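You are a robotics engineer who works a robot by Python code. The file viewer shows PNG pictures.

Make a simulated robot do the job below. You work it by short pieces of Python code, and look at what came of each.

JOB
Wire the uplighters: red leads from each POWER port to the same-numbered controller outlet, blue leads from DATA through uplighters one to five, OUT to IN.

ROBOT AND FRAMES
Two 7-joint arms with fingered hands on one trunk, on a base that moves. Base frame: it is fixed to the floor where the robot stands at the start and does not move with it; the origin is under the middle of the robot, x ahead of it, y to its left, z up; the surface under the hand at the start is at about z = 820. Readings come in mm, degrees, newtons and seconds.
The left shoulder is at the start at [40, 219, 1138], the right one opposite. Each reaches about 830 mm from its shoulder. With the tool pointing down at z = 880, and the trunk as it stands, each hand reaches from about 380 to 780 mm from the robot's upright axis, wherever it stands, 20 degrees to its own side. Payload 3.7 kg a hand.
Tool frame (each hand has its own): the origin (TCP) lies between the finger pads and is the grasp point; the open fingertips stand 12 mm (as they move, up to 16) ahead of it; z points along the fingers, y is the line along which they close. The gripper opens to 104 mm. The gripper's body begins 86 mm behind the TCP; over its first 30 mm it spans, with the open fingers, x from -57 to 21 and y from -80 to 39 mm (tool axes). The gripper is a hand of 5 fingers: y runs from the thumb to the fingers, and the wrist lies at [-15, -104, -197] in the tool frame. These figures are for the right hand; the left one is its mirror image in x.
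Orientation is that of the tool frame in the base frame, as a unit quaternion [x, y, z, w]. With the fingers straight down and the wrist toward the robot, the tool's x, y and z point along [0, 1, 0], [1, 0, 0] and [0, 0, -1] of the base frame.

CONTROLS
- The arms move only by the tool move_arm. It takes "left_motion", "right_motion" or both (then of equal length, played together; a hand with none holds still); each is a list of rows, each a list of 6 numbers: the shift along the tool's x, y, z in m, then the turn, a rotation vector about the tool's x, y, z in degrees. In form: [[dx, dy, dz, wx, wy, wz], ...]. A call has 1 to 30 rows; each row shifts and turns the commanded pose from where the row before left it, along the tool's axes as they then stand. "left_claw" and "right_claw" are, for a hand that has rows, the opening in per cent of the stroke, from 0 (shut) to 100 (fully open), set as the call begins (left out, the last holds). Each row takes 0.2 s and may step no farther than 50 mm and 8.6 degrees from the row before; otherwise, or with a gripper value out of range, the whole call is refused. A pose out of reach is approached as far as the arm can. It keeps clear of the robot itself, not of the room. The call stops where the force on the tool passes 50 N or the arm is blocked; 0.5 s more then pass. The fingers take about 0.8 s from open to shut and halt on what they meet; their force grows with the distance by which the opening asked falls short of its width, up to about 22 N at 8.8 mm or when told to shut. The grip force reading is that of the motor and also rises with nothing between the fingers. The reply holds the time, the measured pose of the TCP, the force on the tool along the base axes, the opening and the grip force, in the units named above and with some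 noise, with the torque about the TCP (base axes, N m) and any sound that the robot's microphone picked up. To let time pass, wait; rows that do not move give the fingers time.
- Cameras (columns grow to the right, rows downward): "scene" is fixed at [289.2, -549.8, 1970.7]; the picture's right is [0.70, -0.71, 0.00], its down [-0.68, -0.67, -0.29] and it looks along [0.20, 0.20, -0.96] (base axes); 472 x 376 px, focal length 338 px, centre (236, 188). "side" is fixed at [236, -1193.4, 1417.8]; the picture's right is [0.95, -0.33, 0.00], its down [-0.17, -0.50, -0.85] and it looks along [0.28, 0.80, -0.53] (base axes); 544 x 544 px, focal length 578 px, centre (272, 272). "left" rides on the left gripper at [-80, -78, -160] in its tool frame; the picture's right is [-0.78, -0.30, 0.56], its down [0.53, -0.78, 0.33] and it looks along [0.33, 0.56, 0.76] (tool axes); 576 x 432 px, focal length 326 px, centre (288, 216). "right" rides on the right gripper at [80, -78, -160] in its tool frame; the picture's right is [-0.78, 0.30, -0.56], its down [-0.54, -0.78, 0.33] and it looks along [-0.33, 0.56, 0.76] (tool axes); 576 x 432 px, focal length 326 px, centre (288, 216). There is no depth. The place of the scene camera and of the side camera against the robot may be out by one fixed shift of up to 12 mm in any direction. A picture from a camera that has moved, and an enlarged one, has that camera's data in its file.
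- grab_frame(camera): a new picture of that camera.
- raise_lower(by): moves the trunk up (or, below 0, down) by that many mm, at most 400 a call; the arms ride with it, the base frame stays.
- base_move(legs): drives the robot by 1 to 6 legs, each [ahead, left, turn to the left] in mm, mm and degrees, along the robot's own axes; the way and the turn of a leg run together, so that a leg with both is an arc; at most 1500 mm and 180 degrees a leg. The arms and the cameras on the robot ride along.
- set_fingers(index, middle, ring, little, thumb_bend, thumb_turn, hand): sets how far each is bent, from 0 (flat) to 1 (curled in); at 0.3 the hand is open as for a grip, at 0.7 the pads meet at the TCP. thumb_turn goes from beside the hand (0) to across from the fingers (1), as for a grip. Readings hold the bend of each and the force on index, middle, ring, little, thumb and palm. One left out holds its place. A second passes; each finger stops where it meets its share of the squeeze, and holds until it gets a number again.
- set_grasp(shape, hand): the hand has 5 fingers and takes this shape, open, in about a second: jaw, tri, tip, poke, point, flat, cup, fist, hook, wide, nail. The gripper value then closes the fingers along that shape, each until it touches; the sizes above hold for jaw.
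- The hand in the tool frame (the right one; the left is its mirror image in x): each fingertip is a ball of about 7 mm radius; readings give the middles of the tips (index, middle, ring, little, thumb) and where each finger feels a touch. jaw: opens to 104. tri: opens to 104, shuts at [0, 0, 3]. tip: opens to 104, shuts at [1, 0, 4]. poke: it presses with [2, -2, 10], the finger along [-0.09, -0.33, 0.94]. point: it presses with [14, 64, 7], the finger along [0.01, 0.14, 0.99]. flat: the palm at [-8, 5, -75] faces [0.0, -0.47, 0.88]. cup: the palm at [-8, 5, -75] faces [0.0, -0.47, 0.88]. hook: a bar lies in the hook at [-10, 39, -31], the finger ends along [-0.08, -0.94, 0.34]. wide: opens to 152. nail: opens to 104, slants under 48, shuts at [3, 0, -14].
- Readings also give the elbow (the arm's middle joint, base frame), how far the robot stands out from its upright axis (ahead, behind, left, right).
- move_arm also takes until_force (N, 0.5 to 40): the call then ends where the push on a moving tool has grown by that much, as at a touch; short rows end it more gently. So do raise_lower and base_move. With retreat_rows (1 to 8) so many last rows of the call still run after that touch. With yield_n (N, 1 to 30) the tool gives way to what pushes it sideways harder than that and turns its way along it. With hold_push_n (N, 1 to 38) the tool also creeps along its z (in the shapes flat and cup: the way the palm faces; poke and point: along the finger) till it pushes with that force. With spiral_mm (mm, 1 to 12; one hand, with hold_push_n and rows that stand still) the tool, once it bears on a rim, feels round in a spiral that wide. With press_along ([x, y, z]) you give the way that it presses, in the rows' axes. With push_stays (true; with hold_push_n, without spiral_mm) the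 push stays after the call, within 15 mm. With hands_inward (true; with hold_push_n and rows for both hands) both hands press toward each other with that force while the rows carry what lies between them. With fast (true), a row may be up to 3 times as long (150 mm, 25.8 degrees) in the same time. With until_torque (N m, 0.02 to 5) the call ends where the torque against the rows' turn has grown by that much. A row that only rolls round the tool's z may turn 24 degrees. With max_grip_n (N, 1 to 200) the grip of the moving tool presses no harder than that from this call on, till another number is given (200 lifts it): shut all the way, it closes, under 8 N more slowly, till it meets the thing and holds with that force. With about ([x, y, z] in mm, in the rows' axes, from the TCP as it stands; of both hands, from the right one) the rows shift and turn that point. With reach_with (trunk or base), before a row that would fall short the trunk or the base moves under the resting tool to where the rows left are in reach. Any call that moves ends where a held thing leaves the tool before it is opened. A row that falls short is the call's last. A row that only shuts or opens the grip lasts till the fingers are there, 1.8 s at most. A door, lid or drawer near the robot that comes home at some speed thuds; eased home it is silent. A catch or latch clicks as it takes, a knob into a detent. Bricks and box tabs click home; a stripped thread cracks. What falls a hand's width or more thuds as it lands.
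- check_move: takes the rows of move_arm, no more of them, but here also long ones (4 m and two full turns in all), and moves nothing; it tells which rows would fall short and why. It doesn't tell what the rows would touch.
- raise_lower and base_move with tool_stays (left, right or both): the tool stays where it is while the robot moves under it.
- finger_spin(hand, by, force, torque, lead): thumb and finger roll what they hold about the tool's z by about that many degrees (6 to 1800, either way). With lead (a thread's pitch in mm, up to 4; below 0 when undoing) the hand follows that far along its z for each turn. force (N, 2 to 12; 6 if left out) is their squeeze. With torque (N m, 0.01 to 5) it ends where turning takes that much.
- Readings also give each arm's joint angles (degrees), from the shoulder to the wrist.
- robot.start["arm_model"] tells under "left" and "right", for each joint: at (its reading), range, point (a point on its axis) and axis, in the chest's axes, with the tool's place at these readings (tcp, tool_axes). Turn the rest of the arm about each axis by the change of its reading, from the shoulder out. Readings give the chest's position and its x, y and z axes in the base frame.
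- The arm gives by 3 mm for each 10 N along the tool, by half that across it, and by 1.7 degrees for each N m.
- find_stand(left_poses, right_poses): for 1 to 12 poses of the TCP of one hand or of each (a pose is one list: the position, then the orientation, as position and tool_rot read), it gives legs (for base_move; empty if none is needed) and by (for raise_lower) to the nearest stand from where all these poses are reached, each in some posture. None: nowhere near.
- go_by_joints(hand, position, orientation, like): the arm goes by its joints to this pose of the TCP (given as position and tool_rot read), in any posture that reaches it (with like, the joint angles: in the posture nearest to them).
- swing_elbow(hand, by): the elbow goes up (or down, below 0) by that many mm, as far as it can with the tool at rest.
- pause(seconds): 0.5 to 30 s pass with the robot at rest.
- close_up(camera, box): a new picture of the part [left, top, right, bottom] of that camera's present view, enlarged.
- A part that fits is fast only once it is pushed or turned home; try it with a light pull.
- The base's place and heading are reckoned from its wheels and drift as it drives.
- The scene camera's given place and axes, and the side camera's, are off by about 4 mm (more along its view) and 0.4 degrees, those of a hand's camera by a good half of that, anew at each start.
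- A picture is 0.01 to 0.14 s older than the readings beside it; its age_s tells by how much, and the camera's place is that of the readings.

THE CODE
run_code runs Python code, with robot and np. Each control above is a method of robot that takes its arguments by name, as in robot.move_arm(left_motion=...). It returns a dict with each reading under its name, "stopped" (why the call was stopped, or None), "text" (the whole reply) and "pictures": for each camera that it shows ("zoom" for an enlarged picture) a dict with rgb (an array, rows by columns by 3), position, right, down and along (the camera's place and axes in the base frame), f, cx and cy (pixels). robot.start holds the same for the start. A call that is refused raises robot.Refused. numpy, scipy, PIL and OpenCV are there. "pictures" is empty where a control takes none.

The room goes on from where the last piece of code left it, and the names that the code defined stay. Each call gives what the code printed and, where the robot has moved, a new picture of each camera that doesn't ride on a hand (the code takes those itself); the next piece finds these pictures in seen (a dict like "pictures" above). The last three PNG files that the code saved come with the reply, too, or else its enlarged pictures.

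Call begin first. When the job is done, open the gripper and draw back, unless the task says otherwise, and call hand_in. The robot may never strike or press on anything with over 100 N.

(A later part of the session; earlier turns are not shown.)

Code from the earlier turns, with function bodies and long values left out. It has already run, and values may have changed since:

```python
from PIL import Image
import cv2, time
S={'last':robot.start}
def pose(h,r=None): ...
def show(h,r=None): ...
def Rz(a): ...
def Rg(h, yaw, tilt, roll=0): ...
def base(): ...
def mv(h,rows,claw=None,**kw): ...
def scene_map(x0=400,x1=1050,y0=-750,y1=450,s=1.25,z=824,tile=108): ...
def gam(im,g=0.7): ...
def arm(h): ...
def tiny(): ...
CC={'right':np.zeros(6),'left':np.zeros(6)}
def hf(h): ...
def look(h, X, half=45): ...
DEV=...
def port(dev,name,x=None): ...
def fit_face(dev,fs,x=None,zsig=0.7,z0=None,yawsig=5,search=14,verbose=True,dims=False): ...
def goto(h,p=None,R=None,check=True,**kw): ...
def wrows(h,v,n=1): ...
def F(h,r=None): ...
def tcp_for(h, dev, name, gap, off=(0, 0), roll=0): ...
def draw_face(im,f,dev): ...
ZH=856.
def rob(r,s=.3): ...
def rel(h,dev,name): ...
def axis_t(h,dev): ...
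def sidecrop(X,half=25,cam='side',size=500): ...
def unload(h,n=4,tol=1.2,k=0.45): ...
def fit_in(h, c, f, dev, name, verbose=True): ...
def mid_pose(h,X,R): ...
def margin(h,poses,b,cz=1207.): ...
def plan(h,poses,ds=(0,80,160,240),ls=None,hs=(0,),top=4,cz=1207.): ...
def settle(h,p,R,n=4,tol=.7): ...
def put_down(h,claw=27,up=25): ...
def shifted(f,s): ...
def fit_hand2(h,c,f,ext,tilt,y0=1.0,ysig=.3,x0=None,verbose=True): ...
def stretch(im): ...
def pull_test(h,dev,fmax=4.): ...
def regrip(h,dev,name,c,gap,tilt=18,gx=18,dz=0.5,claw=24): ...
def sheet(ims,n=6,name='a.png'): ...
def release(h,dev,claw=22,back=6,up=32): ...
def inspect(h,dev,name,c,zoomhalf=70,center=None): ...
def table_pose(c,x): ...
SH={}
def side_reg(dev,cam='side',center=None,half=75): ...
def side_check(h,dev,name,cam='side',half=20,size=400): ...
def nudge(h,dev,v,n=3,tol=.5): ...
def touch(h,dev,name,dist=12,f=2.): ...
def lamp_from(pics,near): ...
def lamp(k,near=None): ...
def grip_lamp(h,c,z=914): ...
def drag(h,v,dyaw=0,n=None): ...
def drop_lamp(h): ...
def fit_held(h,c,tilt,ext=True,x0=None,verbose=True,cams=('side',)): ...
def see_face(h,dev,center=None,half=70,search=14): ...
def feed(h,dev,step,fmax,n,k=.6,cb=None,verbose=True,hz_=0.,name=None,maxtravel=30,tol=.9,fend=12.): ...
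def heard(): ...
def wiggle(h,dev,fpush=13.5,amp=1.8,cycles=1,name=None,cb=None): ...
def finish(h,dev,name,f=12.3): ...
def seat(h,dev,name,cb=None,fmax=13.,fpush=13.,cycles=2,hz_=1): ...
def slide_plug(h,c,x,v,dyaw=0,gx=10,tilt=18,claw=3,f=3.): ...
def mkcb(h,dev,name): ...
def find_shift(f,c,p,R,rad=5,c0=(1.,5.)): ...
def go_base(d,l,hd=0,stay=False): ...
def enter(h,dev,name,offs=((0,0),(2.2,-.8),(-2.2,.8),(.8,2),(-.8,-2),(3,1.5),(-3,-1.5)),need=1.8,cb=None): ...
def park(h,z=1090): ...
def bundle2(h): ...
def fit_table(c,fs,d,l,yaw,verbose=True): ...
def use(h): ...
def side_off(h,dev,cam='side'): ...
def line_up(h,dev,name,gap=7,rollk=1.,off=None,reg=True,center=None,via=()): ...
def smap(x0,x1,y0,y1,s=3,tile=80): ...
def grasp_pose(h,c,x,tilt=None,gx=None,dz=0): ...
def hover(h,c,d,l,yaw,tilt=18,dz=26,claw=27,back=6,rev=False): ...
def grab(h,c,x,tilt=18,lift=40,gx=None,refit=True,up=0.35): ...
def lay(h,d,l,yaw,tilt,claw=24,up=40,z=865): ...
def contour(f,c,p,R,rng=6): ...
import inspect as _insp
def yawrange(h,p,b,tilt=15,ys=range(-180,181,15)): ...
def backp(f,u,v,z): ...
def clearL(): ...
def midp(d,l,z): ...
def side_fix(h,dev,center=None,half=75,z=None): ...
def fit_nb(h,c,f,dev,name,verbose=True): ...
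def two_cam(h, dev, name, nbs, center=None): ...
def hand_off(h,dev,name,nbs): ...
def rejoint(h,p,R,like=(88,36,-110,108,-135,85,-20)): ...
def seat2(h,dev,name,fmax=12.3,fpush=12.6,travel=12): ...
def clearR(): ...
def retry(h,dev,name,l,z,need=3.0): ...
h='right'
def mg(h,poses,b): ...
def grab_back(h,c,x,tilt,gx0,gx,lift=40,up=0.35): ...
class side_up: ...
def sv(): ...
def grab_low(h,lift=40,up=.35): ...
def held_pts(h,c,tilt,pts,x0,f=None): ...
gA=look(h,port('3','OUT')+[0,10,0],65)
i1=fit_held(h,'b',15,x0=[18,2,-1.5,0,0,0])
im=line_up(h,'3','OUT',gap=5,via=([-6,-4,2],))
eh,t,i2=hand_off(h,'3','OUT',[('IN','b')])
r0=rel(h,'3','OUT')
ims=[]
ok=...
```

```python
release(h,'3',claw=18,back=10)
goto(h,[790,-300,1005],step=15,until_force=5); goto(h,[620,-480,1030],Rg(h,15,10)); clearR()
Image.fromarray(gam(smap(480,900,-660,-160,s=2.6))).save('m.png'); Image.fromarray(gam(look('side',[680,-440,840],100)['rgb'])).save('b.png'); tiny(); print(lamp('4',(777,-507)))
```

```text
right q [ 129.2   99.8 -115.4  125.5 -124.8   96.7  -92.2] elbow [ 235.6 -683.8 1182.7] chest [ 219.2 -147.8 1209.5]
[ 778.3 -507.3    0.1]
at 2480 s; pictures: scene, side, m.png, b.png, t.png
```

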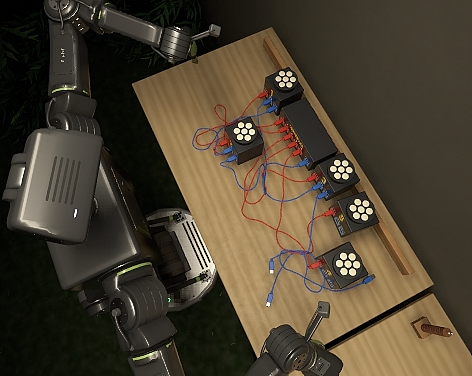

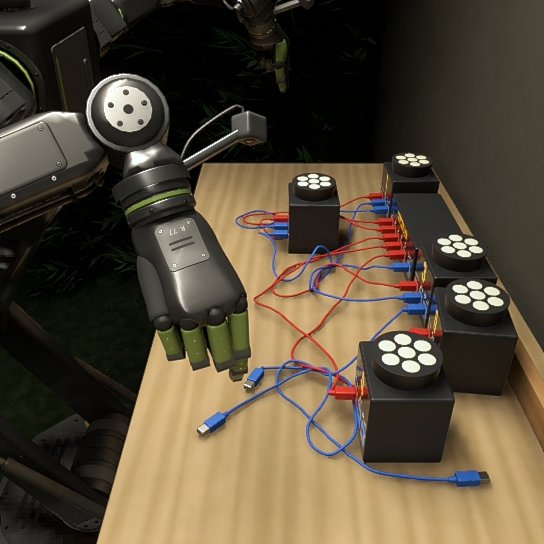

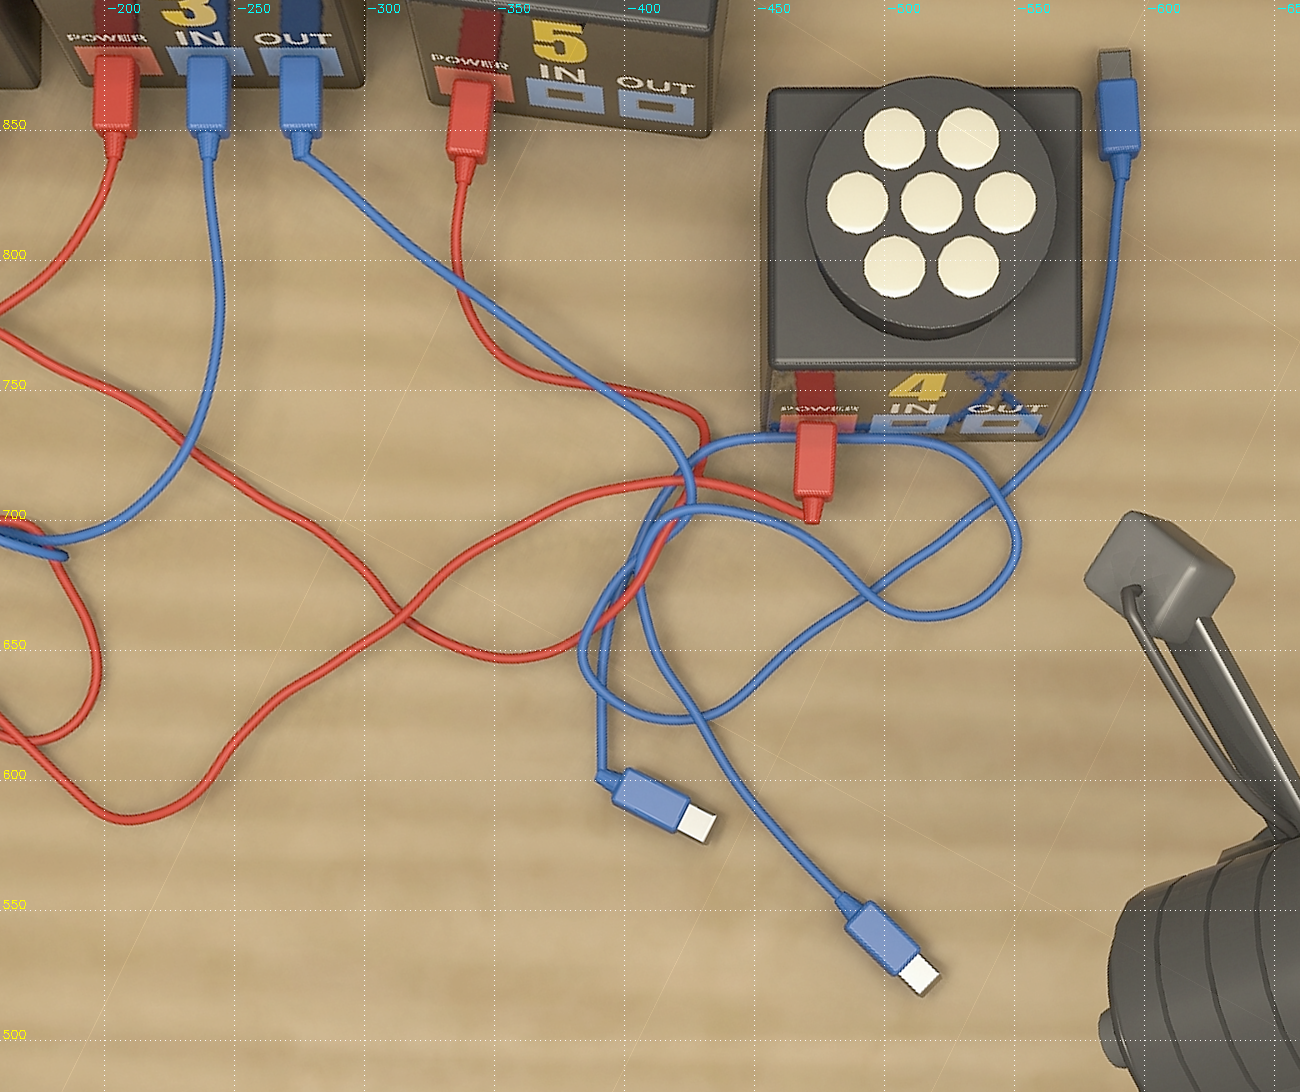

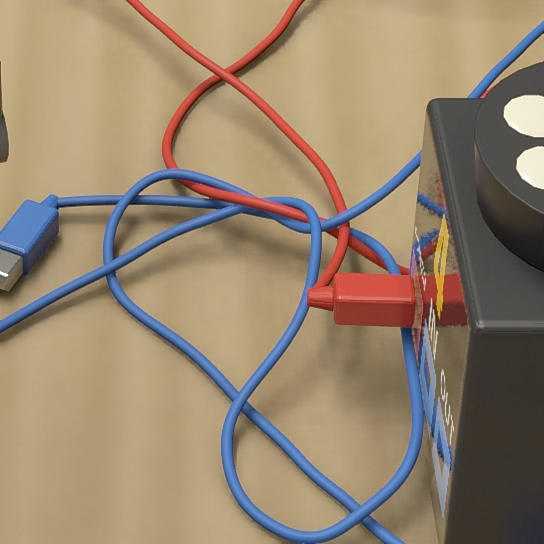

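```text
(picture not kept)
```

```python
goto(h,[580,-520,1000],Rg(h,-40,15),claw=24); goto(h,[545,-505,940],Rg(h,-100,15)); goto(h,[540,-500,900],Rg(h,-135,15))
x,im=hover(h,'b',540-2,-499-3,-137,tilt=15,claw=24); arm(h)
i0=grab(h,'b',x,tilt=15,lift=60,gx=18)
for p,y in [([580,-505,915],-95),([640,-470,925],-50),([700,-410,925],-15),([760,-370,895],10)]:
    r=goto(h,p,Rg(h,y,15),step=12,astep=6,until_force=3.5); print(pose(h)[0],F(h))
    if r['stopped']: break
DEV['5']=np.array([852,-385,856,-7.2])
gA=look(h,port('5','IN'),70); DEV['5']=fit_face('5',[gA],zsig=1,z0=ZH,search=14)
Image.fromarray(gam(i0)).save('a.png'); Image.fromarray(gam(draw_face(gA['rgb'].copy(),gA,'5'))).save('b.png'); tiny()
```

```text
plug b [542.4, -504.1, -134.5, -0.0] n 139 mad 0.13
right q [  87.7   59.4 -119.1   88.   -57.8   84.    70.2] elbow [ 436.8 -631.1 1196.5] chest [ 218.9 -145.9 1211.6]
plug b [542.8, -502.8, -135.0, 0.0] n 139 mad 0.08
F [-0.4 -0.2 -0.1] mid [ 546.2 -500.7  828.8] err [ 0.3 -0.8]
width 8.4 8.4 grip 21.9 22.4 
[ 581.3 -506.7  916.5] [ 0.3 -0.1 -0.5]
[ 640.4 -467.8  923.3] [-0.2  0.  -0.3]
[ 699.8 -410.4  926.7] [-0.2 -0.5 -0.6]
goto short right [ 0.4 -2.1 -2.2] 0.3 []
[ 760.4 -372.1  892.8] [-0.  -0.5  0. ]
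face 5 [854.35, -381.05, 856.53, -6.93] n 81 mad 0.07
at 2516 s; pictures: scene, side, a.png, b.png, t.png
```

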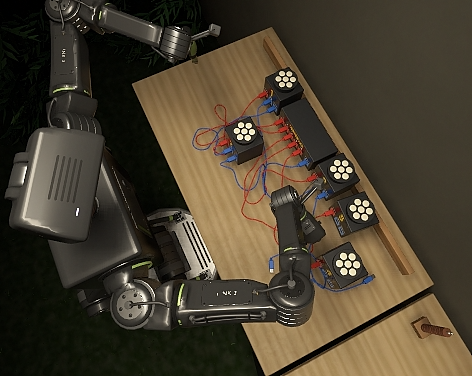

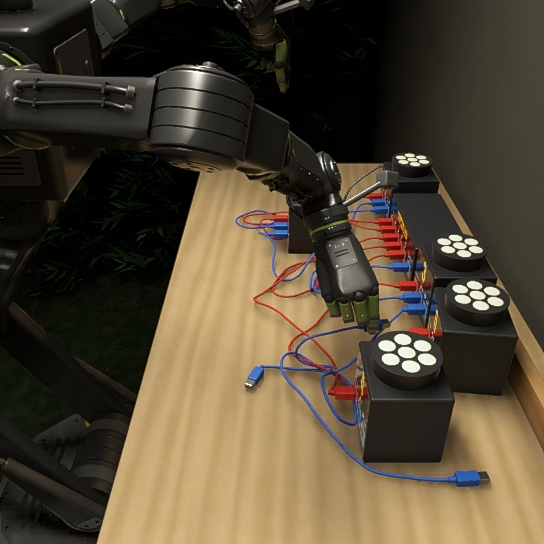

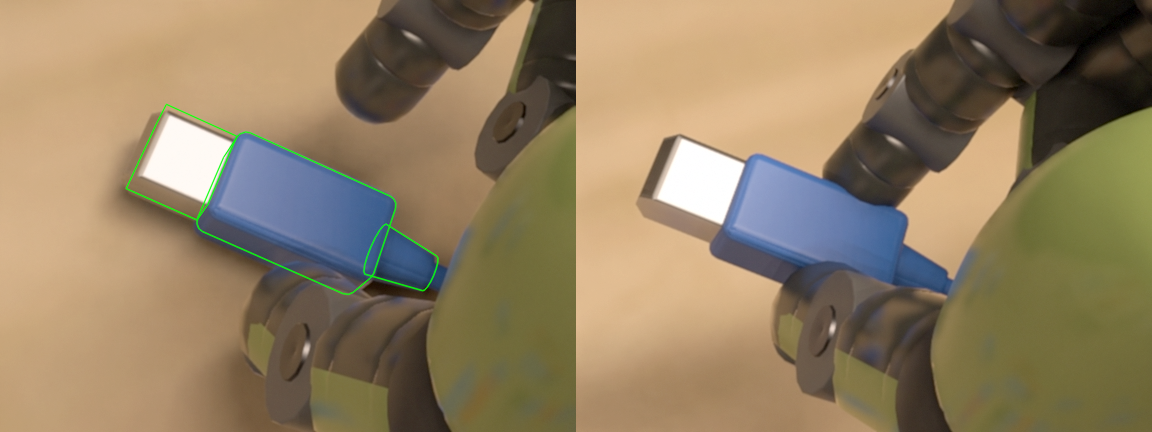

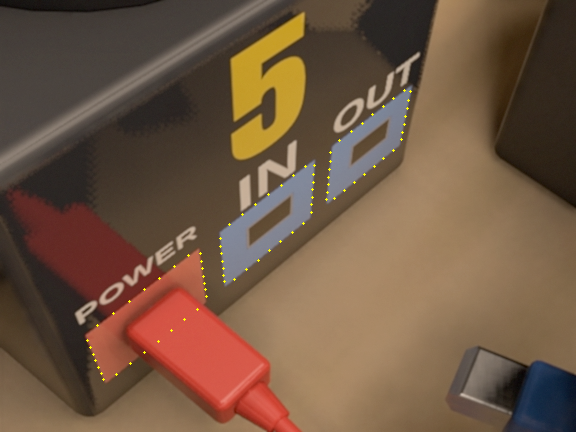

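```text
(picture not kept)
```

```python
goto(h,[795,-372,903],Rg(h,-7,15),step=10,astep=6,until_force=4)
i1=fit_held(h,'b',15,x0=[18,2,-1.5,0,0,0]); Image.fromarray(gam(i1)).save('b.png')
print(SH)
im=line_up(h,'5','IN',reg=False,gap=6,via=([-8,0,25],[-6,0,4]))
eh,t,i2=hand_off(h,'5','IN',[('P','r')])
Image.fromarray(np.hstack([im,gam(i2)])).save('a.png'); tiny(); show(h)
```

```text
held [19.4, 4.3, -1.5, 2.4, 0.5, 4.5, 5.0, 2.0] n 277 mad 0.16
{'side': array([3.1, 2.7])}
side asks [0.3 0.6]
settle [-0.7 -1.2 -0.6] rel [-6.5 -0.9  0.1] F [ 0.5 -0.7 -0.8]
nb 5 P gap,l,yaw [0.3, 0.6, -0.3] n 98 mad 0.2
hand cam asks dl+-0.50 dz = 2.6 rel [-4.1 -1.6  0.8]
right t 2524.4 p [ 815.2 -381.4  861.5] F [ 0.5 -0.7 -0.8] w 7.5 g 22.3 ff [21.7, 0.1, 0.1, 0.1, 21.6, 0.1] stop None
at 2524 s; pictures: scene, side, b.png, a.png, t.png
```

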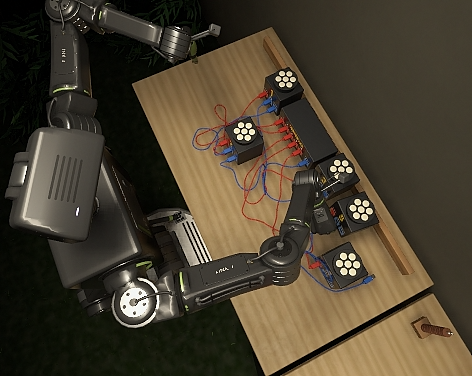

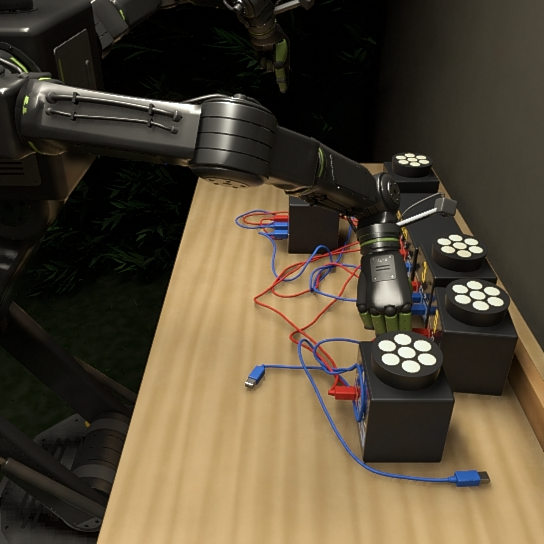

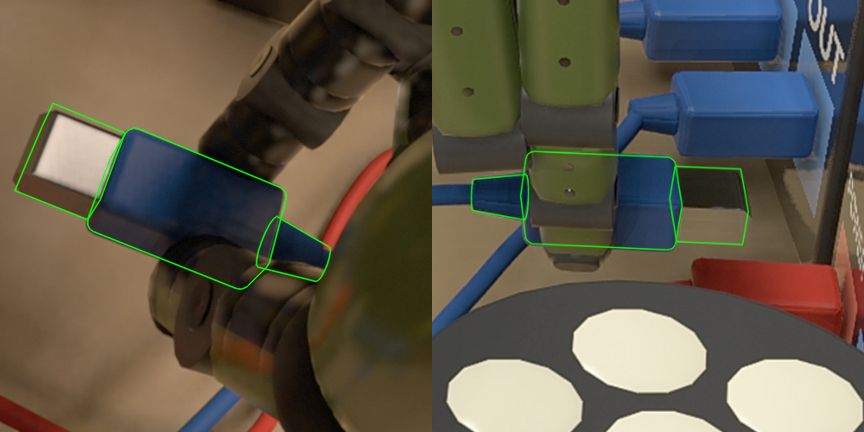

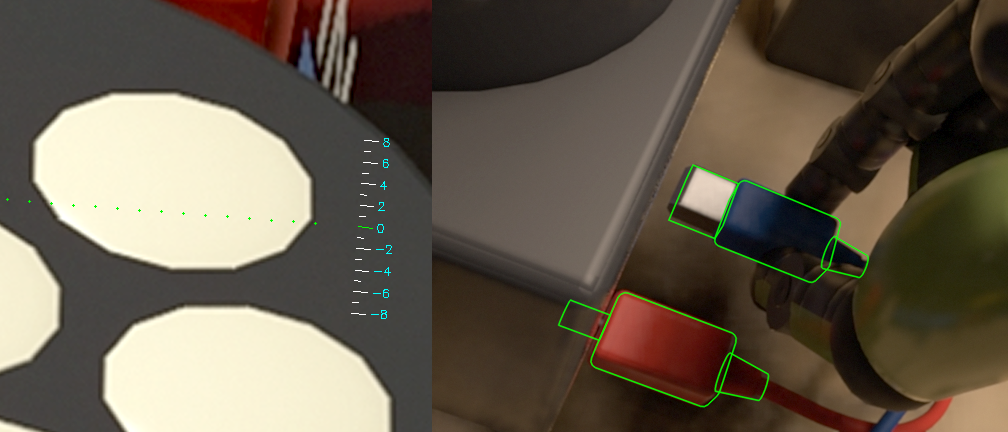

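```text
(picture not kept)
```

```python
ims=[]
for l,z in [(2.2,0.9),(1.5,-0.6),(3.0,2.2),(0.6,0.9),(3.8,0.6)]:
    ok=retry(h,'5','IN',l,z,need=2.6); ims.append(cv2.resize(look(h,pose(h)[0]+[20,0,0],40)['rgb'],(384,288)))
    if ok: break
if ok:
    ok2=seat(h,'5','IN',fmax=12.5); print('seated',ok2); show(h); ims.append(cv2.resize(look(h,pose(h)[0]+[20,0,0],40)['rgb'],(384,288)))
sheet(ims,3); tiny()
```

```text
start [-6.3  2.  -0. ]
try (0, 0) end [-0.4  2.3  0.7 -4.8  0.2  0.1] max -0.4
start [-4.5  1.4  0.4]
try (0, 0) end [ 1.4  1.1 -0.2 -3.9 -0.1  0.3] max 1.4
start [-4.1  3.8  2.5]
try (0, 0) end [ 1.5  2.2  0.4 -4.1 -0.1  0.1] max 1.5
start [-4.  -0.3  0.9]
try (0, 0) end [-1.5 -0.3  0.6 -5.4 -0.4  0.4] max -1.5
start [-3.9  3.5  0.4]
try (0, 0) end [-0.2  3.6  0.6 -4.4 -1.3  0.4] max -0.2
at 2567 s; pictures: scene, side, a.png, t.png
```

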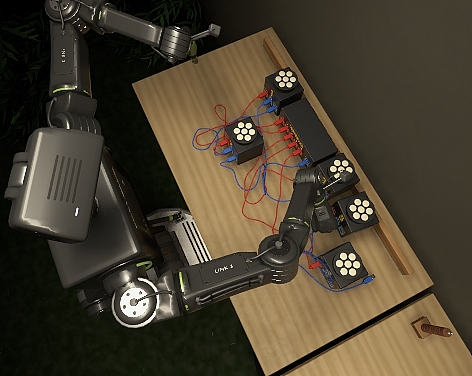

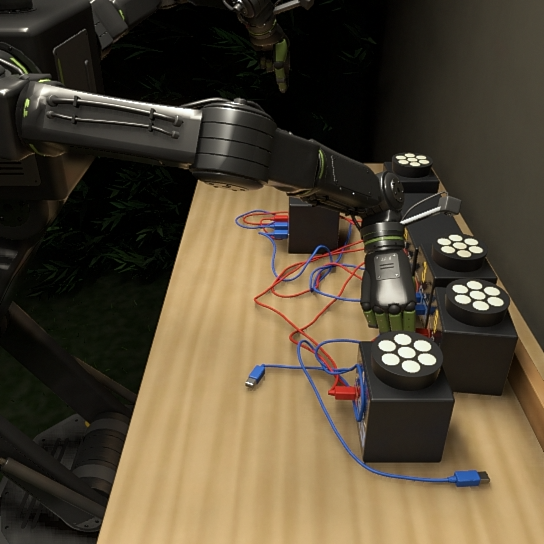

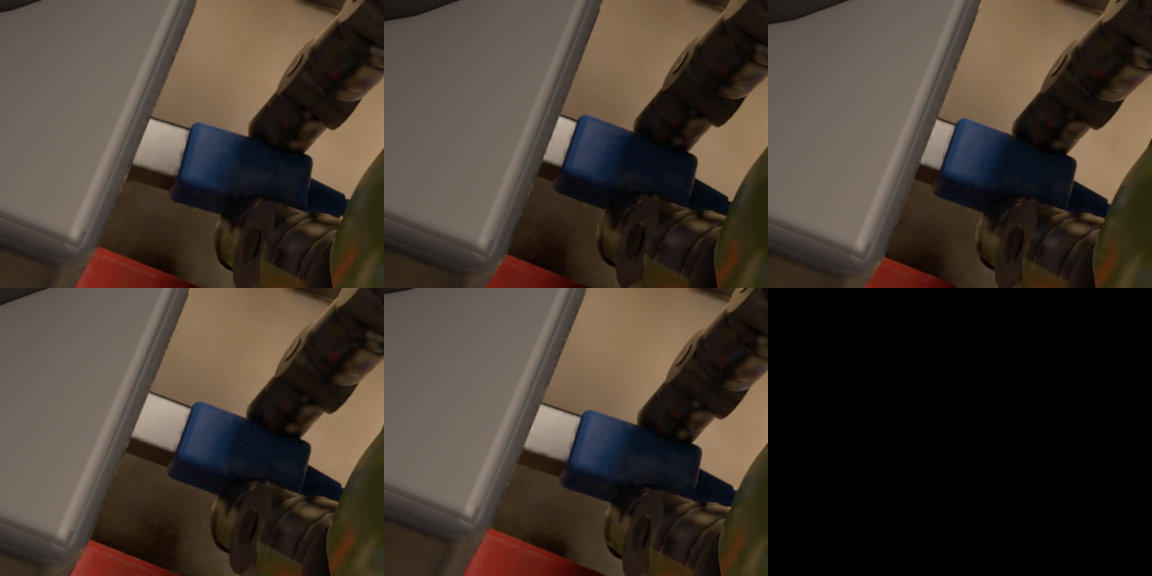

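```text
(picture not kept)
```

```python
Rp=Rz(DEV['5'][3]); mv(h,wrows(h,Rp@[-6,0,0],2))
p,R=tcp_for(h,'5','IN',5,off=(1.6,0.0),roll=2.3); print(settle(h,p,R))
ims=[]
for l,z in [(1.6,0.0),(1.2,-0.6),(2.2,0.2)]:
    ok=retry(h,'5','IN',l,z,need=1.0); ims.append(cv2.resize(look(h,pose(h)[0]+[20,0,0],40)['rgb'],(384,288)))
    if ok: break
if ok:
    l=feed(h,'5',1.2,9,14,hz_=1,name='IN',verbose=True); ims.append(cv2.resize(look(h,pose(h)[0]+[20,0,0],40)['rgb'],(384,288)))
sheet(ims,3); tiny()
```

```text
[-0.8  0.1 -0.8]
start [-4.9  1.  -0.8]
try (0, 0) end [ 1.9  1.5 -0.2 -3.8 -0.6  0.5] max 2.4
0 [ 5.6 -0.1 -0.7] F [-3.2 -0.1  0.5] 22.2 
1 [ 6.  -0.  -0.3] F [-4.7 -0.5 -0.1] 22.3 
2 [6.6 0.  0.5] F [-5.5 -0.   0.3] 21.7 
3 [ 6.2  0.2 -0.6] F [-8.2 -0.3  0.3] 22.7 
4 [ 6.5  0.2 -0.5] F [-9.4 -0.6  0.2] 21.9
at 2584 s; pictures: scene, side, a.png, t.png
```

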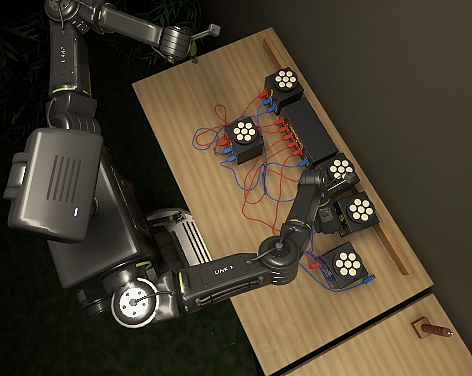

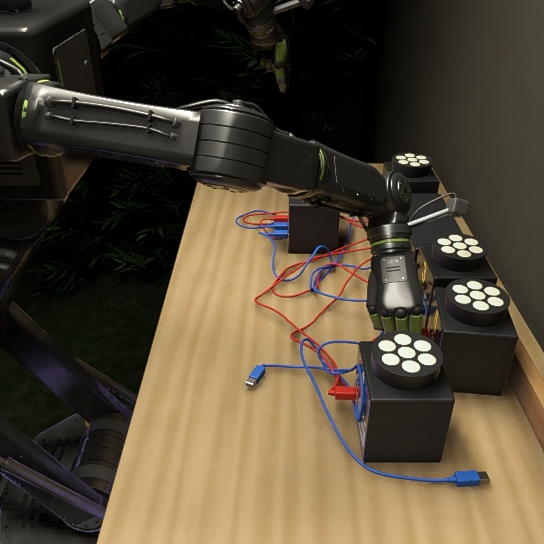

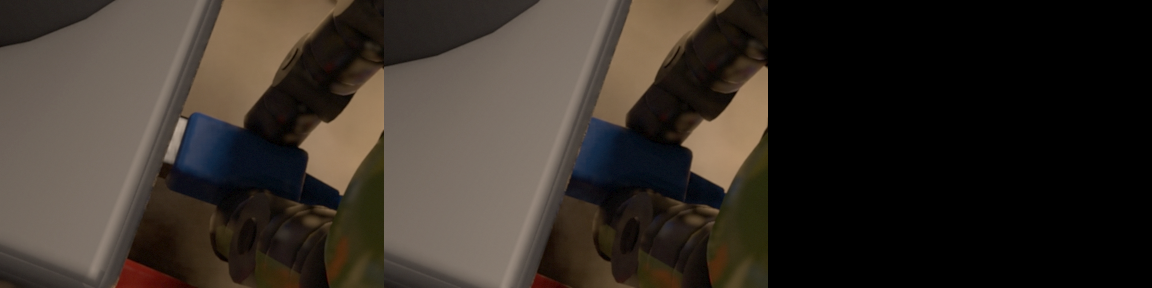

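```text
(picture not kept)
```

```python
print(rel('right','5','IN'))
```

```text
[ 6.5  0.2 -0.5]
at 2584 s; pictures: none, as the robot has not moved
```

```python
ok=seat('right','5','IN',fmax=12.5); print(ok,S['snap'],rel('right','5','IN'),F('right'))
```

```text
feed 3 snap False
[[  8.5   0.2  -0.2 -10.2   0.1   1.1]
 [  9.4   1.9   0.1 -13.6  -0.5   1.1]]
[ 0.  -1.8] [12.4  1.8 -1.7] [-11.3   0.7   1.3] ['heard: snap']
finish [ 12.    1.7  -2.1 -12.7  -0.3   0. ]
True False [12.   1.7 -2.1] [-12.6   1.2   0. ]
at 2592 s; pictures: scene, side
```

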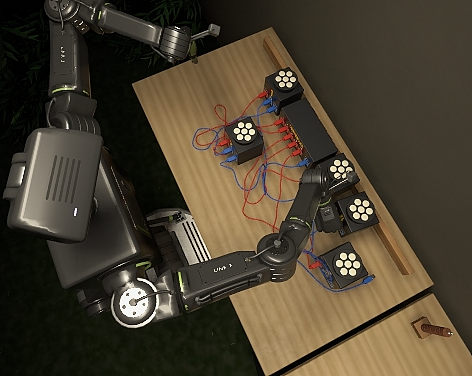

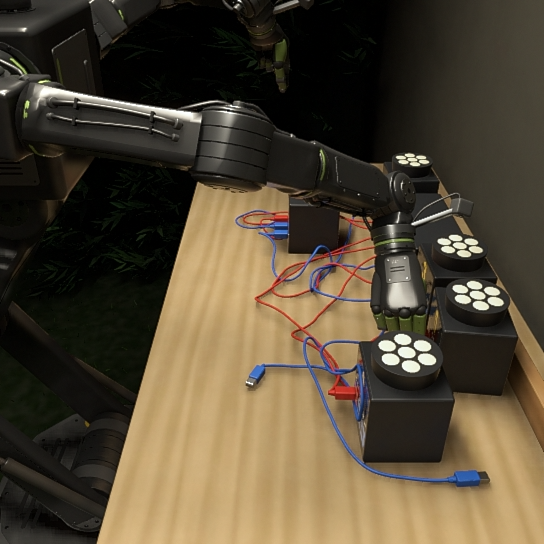

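```python
release('right','5',claw=18,back=10); show()
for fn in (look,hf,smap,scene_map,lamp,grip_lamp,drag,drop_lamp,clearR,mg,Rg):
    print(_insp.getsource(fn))
```

```text
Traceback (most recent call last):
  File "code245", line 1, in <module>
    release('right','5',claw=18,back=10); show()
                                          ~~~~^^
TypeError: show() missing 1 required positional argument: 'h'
at 2600 s; pictures: scene, side
```

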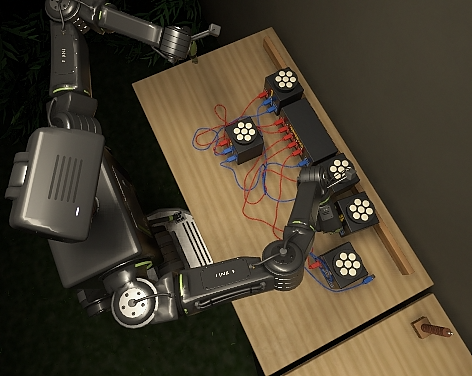

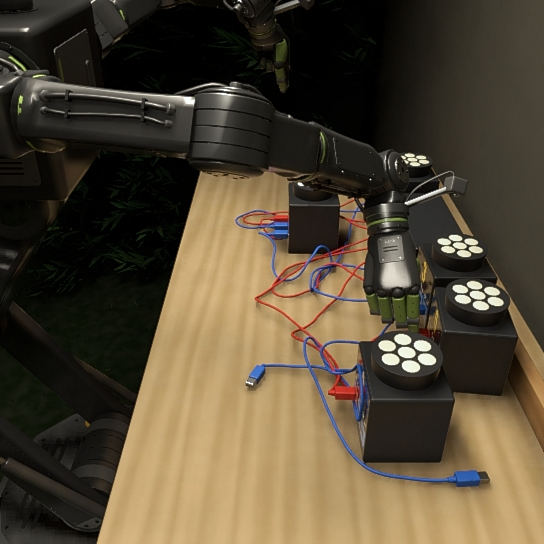

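```python
show('right')
```

```text
right t 2600.1 p [ 821.1 -379.1  894.1] F [0.4 0.7 0.4] w 21.5 g 0.1 ff [0.0, 0.0, 0.0, 0.0, 0.0, 0.0] stop None
at 2600 s; pictures: none, as the robot has not moved
```

```python
h='right'
p=pose(h)[0]; goto(h,[p[0]-25,p[1],930]); goto(h,[p[0]-45,p[1],1000])
z=look(h,port('5','IN'),70); Image.fromarray(gam(z['rgb'])).save('b.png')
clearR()
m=smap(540,980,-640,-160,2); Image.fromarray(gam(np.array(m)) if not isinstance(m,Image.Image) else gam(np.array(m))).save('a.png')
```

```text
goto short right [-2.9  1.1 -2.5] 0.5 []
right q [ 130.3  100.7 -116.2  126.1 -124.9   96.6  -92.5] elbow [ 230.9 -681.8 1176.2] chest [ 219.8 -148.9 1208.7]
at 2605 s; pictures: scene, side, b.png, a.png
```

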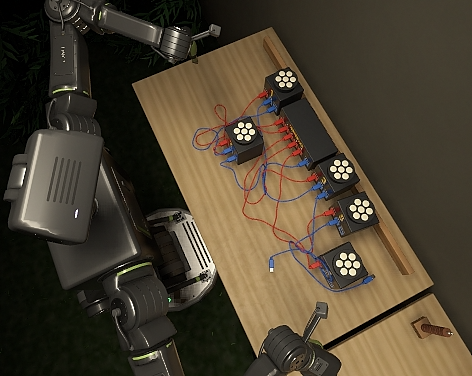

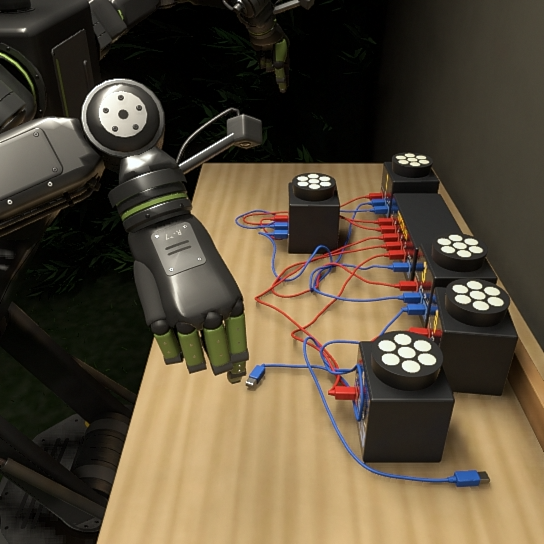

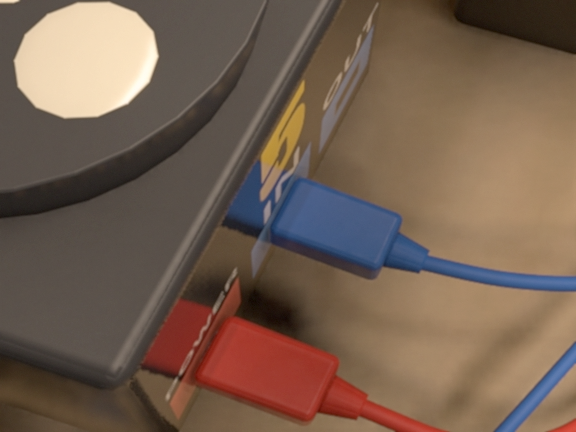

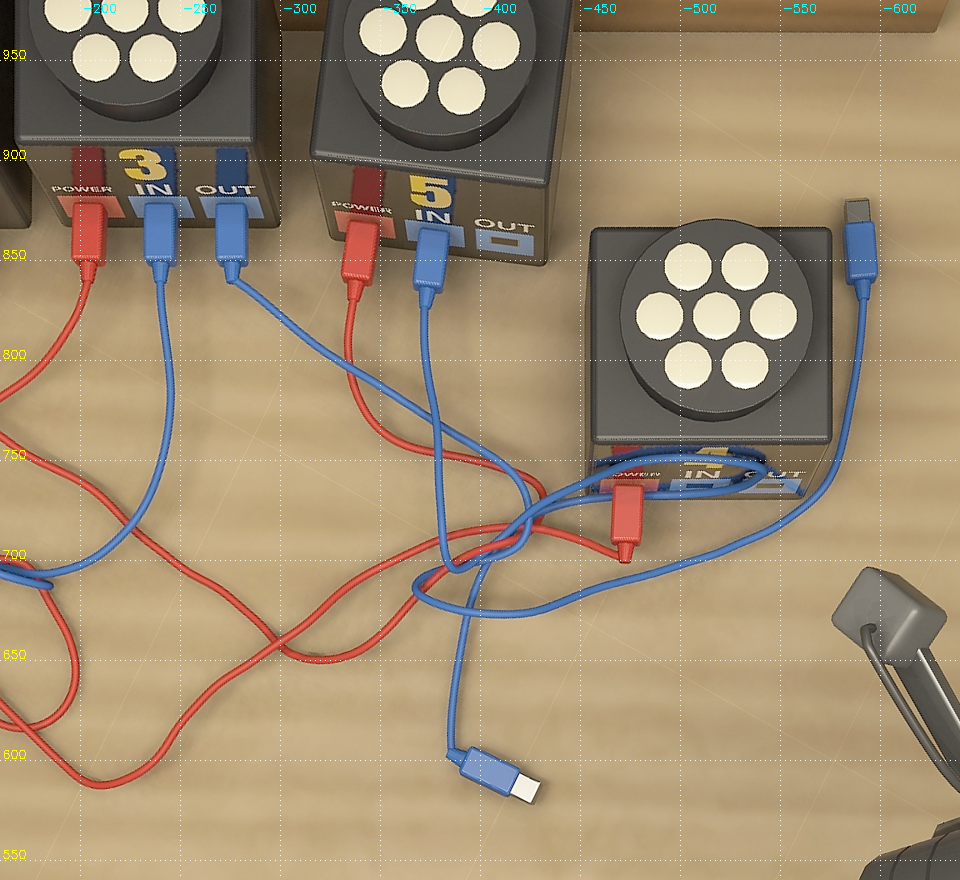

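```python
print(base()); print(CC['right'] if 'right' in CC else None)
print(mg(h,[([620,-470,990],20,8),([620,-470,990],0,0)],base()))
goto(h,[600,-520,1010],Rg(h,15,8)); goto(h,[600,-490,960],Rg(h,15,8))
f=hf(h); Image.fromarray(gam(f['rgb'])).save('a.png')
z=look(h,[710,-450,835],110); Image.fromarray(gam(z['rgb'])).save('b.png')
z=look('side',[710,-450,835],120); Image.fromarray(gam(z['rgb'])).save('c.png'); print(f['position'])
```

```text
[ 216.9 -147.3    0.3]
[ 3.8  3.8  0.2  0.5 -0.6  0.5]
[12, 13]
goto short right [ 3.9 -2.   1.6] 0.2 []
[ 632.6 -400.6 1130.6]
at 2608 s; pictures: scene, side, a.png, b.png, c.png
```

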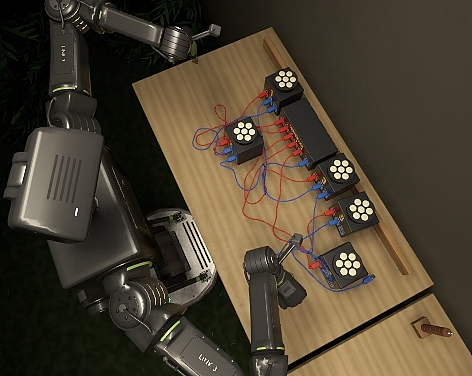

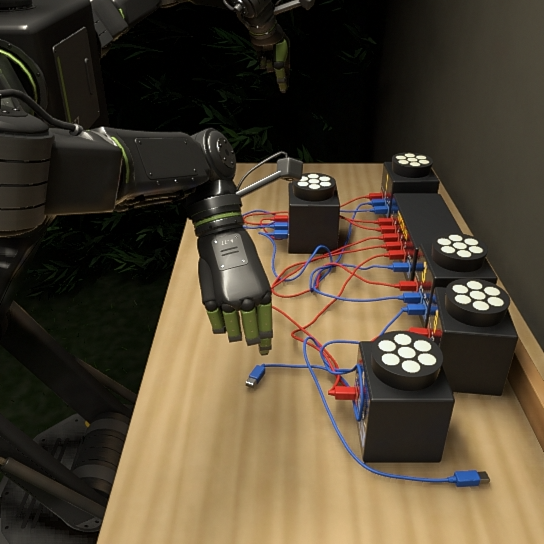

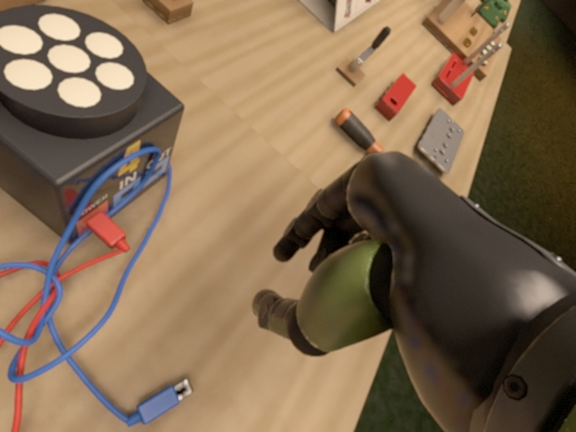

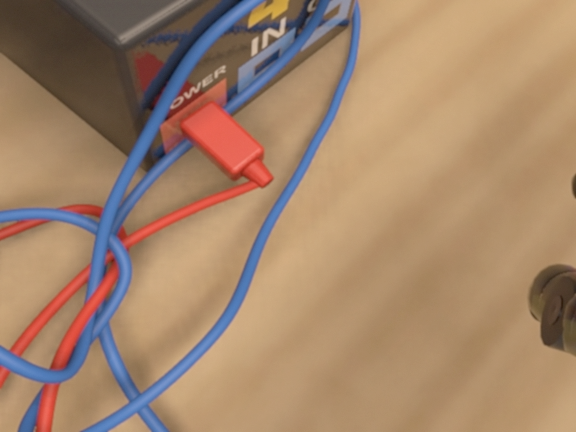

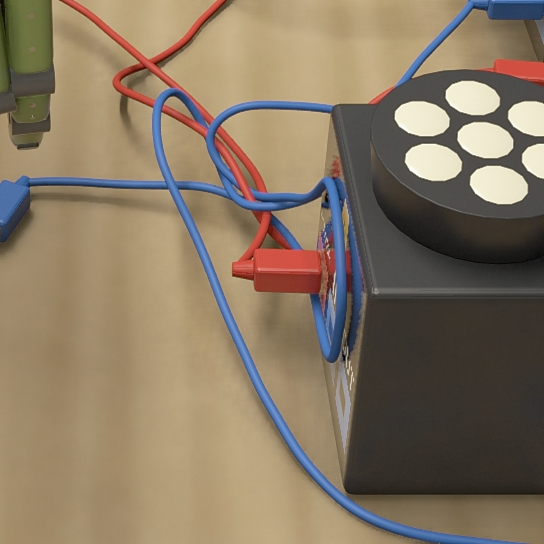

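```python
print(mg(h,[([595,-405,835],-115,18),([595,-405,835],-115,8),([540,-480,880],-60,15),([560,-540,840],0,15)],base()))
goto(h,[600,-470,1000]); goto(h,[590,-440,990],Rg(h,-50,12)); goto(h,[590,-410,960],Rg(h,-115,15)); arm(h)
x,im=hover(h,'b',587,-420,-115,tilt=15,claw=27); sheet([im],1)
```

```text
[22, 26, 15, 16]
goto short right [-3.3 -0.   2.4] 0.3 []
right q [ 103.6   43.1 -121.7   91.6  -50.5   94.9   69.1] elbow [ 496.9 -568.8 1257.5] chest [ 220.1 -147.8 1209. ]
plug b [597.1, -411.2, -116.6, -0.0] n 137 mad 0.19
at 2619 s; pictures: scene, side, a.png
```

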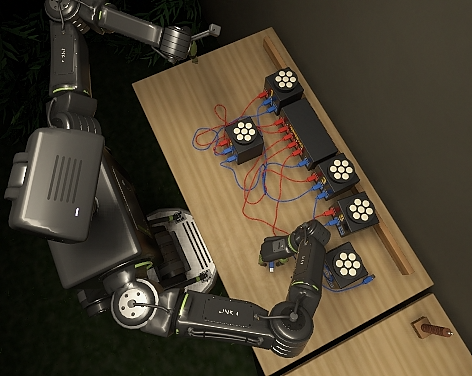

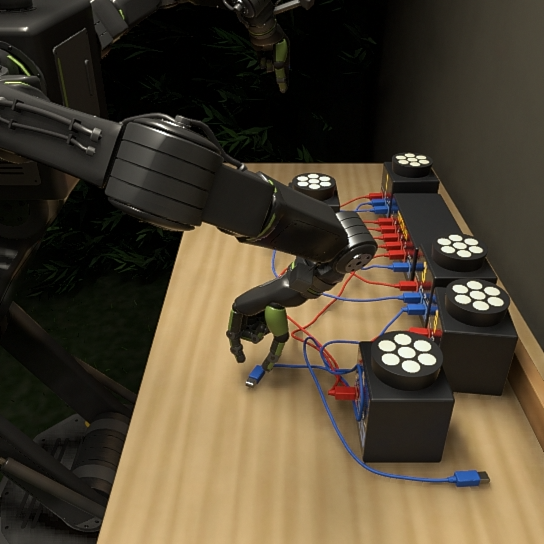

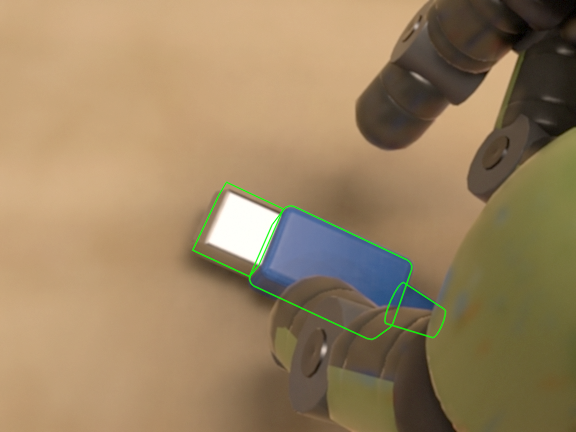

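```python
im=grab(h,'b',x,tilt=15,lift=20); sheet([im],1); show(h)
```

```text
plug b [597.1, -409.4, -116.0, 0.0] n 134 mad 0.09
F [ 0.1 -0.   0.2] mid [ 599.3 -405.1  828.6] err [0.3 0.5]
width 10.9 10.9 grip 22.3 21.9 
right t 2628.8 p [ 599.  -405.8  854.2] F [-0.4  0.3  0.2] w 10.9 g 21.9 ff [20.3, 0.0, 0.0, 0.0, 20.2, 0.0] stop None
at 2629 s; pictures: scene, side, a.png
```

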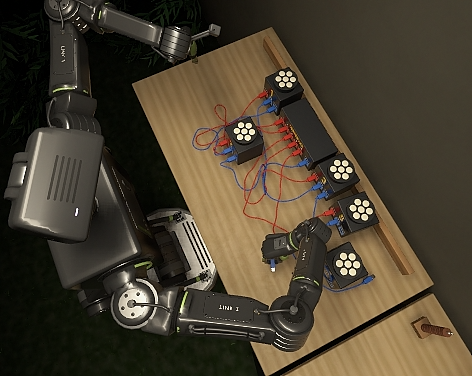

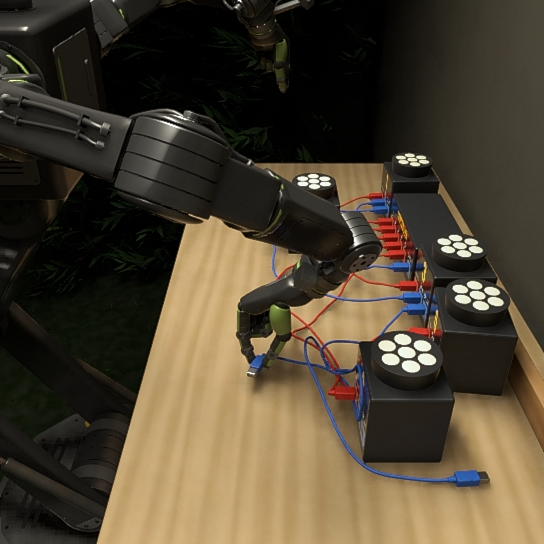

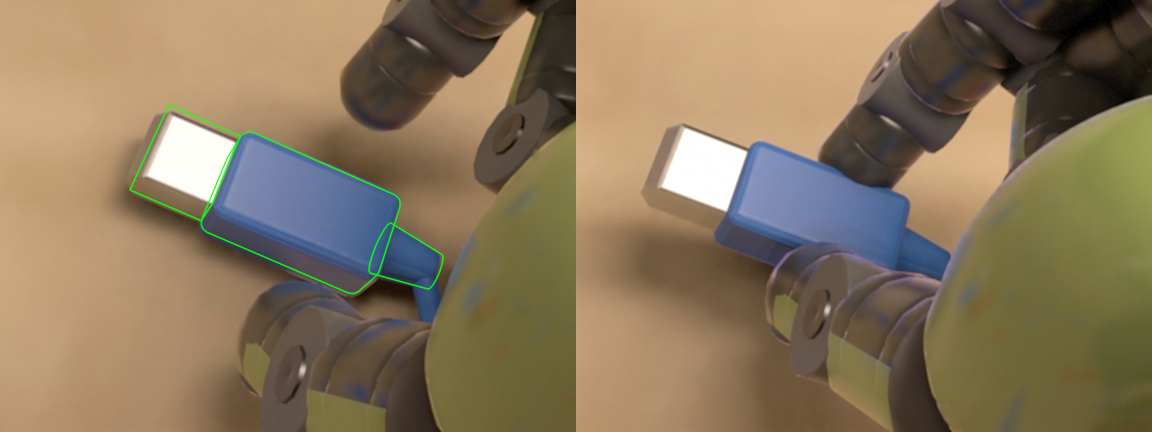

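```python
ims=[]
for p,y in [((555,-420,850),-100),((520,-455,850),-80)]:
    r=goto(h,p,Rg(h,y,15),step=8,astep=4); show(h); ims.append(look('side',[680,-460,835],130)['rgb'])
sheet(ims,2)
```

```text
goto short right [ 2.7  1.3 -1.4] 0.5 []
right t 2630.4 p [ 557.7 -418.7  848.6] F [-0.3 -0.3  0.5] w 10.9 g 22.0 ff [20.2, 0.0, 0.0, 0.0, 20.3, 0.0] stop None
goto short right [-3.   0.5  0.9] 0.1 []
right t 2632.2 p [ 517.  -454.5  850.9] F [-0.3 -0.   0.6] w 10.9 g 22.4 ff [19.9, 0.0, 0.0, 0.1, 20.3, 0.0] stop None
at 2632 s; pictures: scene, side, a.png
```

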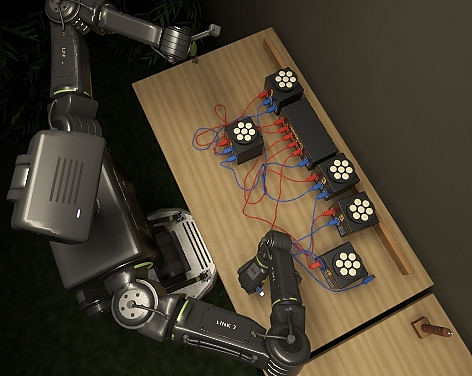

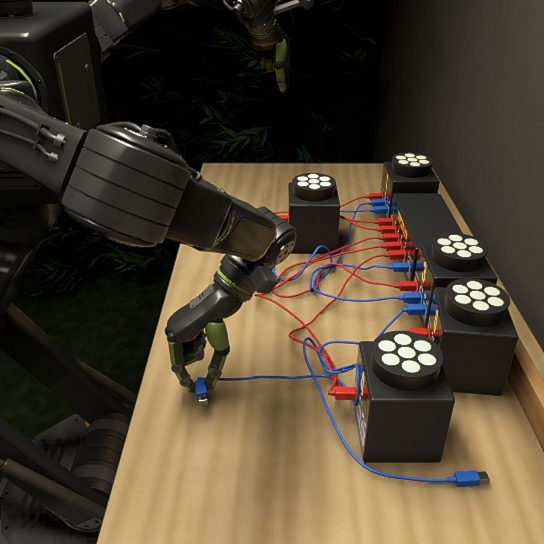

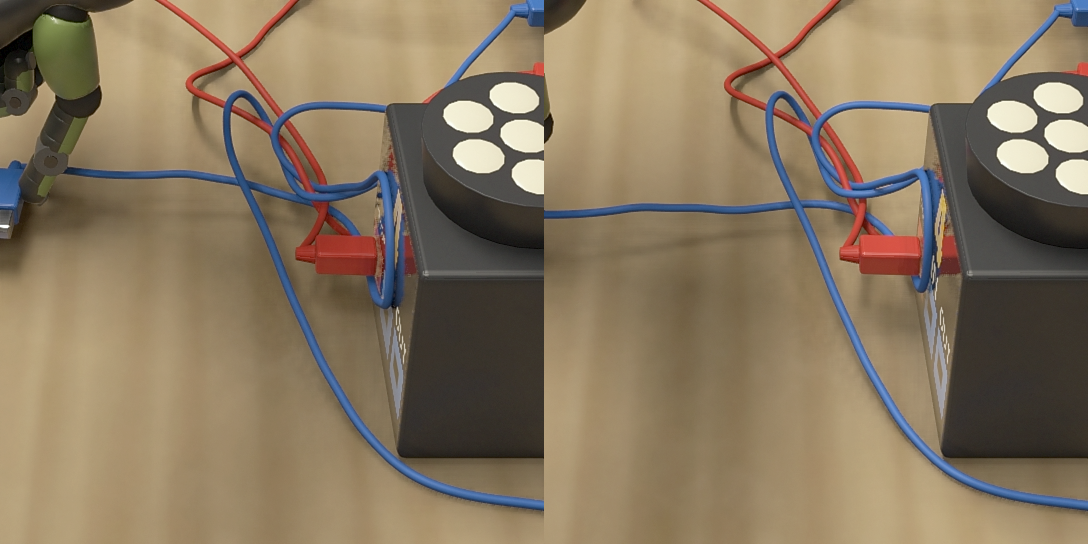

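```python
ims=[]
for p,y in [((500,-500,850),-65),((490,-540,850),-50)]:
    r=goto(h,p,Rg(h,y,15),step=8,astep=4,until_force=3); show(h); ims.append(look('side',[680,-460,835],130)['rgb'])
    if r['stopped']: break
sheet(ims,2)
Image.fromarray(gam(np.array(smap(600,880,-620,-300,2.5)))).save('b.png')
```

```text
goto short right [ 1.7 -2.7 -2.3] 0.3 []
right t 2634.6 p [ 501.7 -502.7  847.7] F [-0.1  0.4 -0.3] w 10.9 g 22.0 ff [19.8, 0.0, 0.0, 0.0, 20.3, 0.0] stop None
right t 2636.8 p [ 489.5 -538.3  851.2] F [-0.5 -0.3  0.3] w 10.9 g 22.5 ff [19.6, 0.0, 0.0, 0.0, 20.1, 0.0] stop None
at 2637 s; pictures: scene, side, a.png, b.png
```

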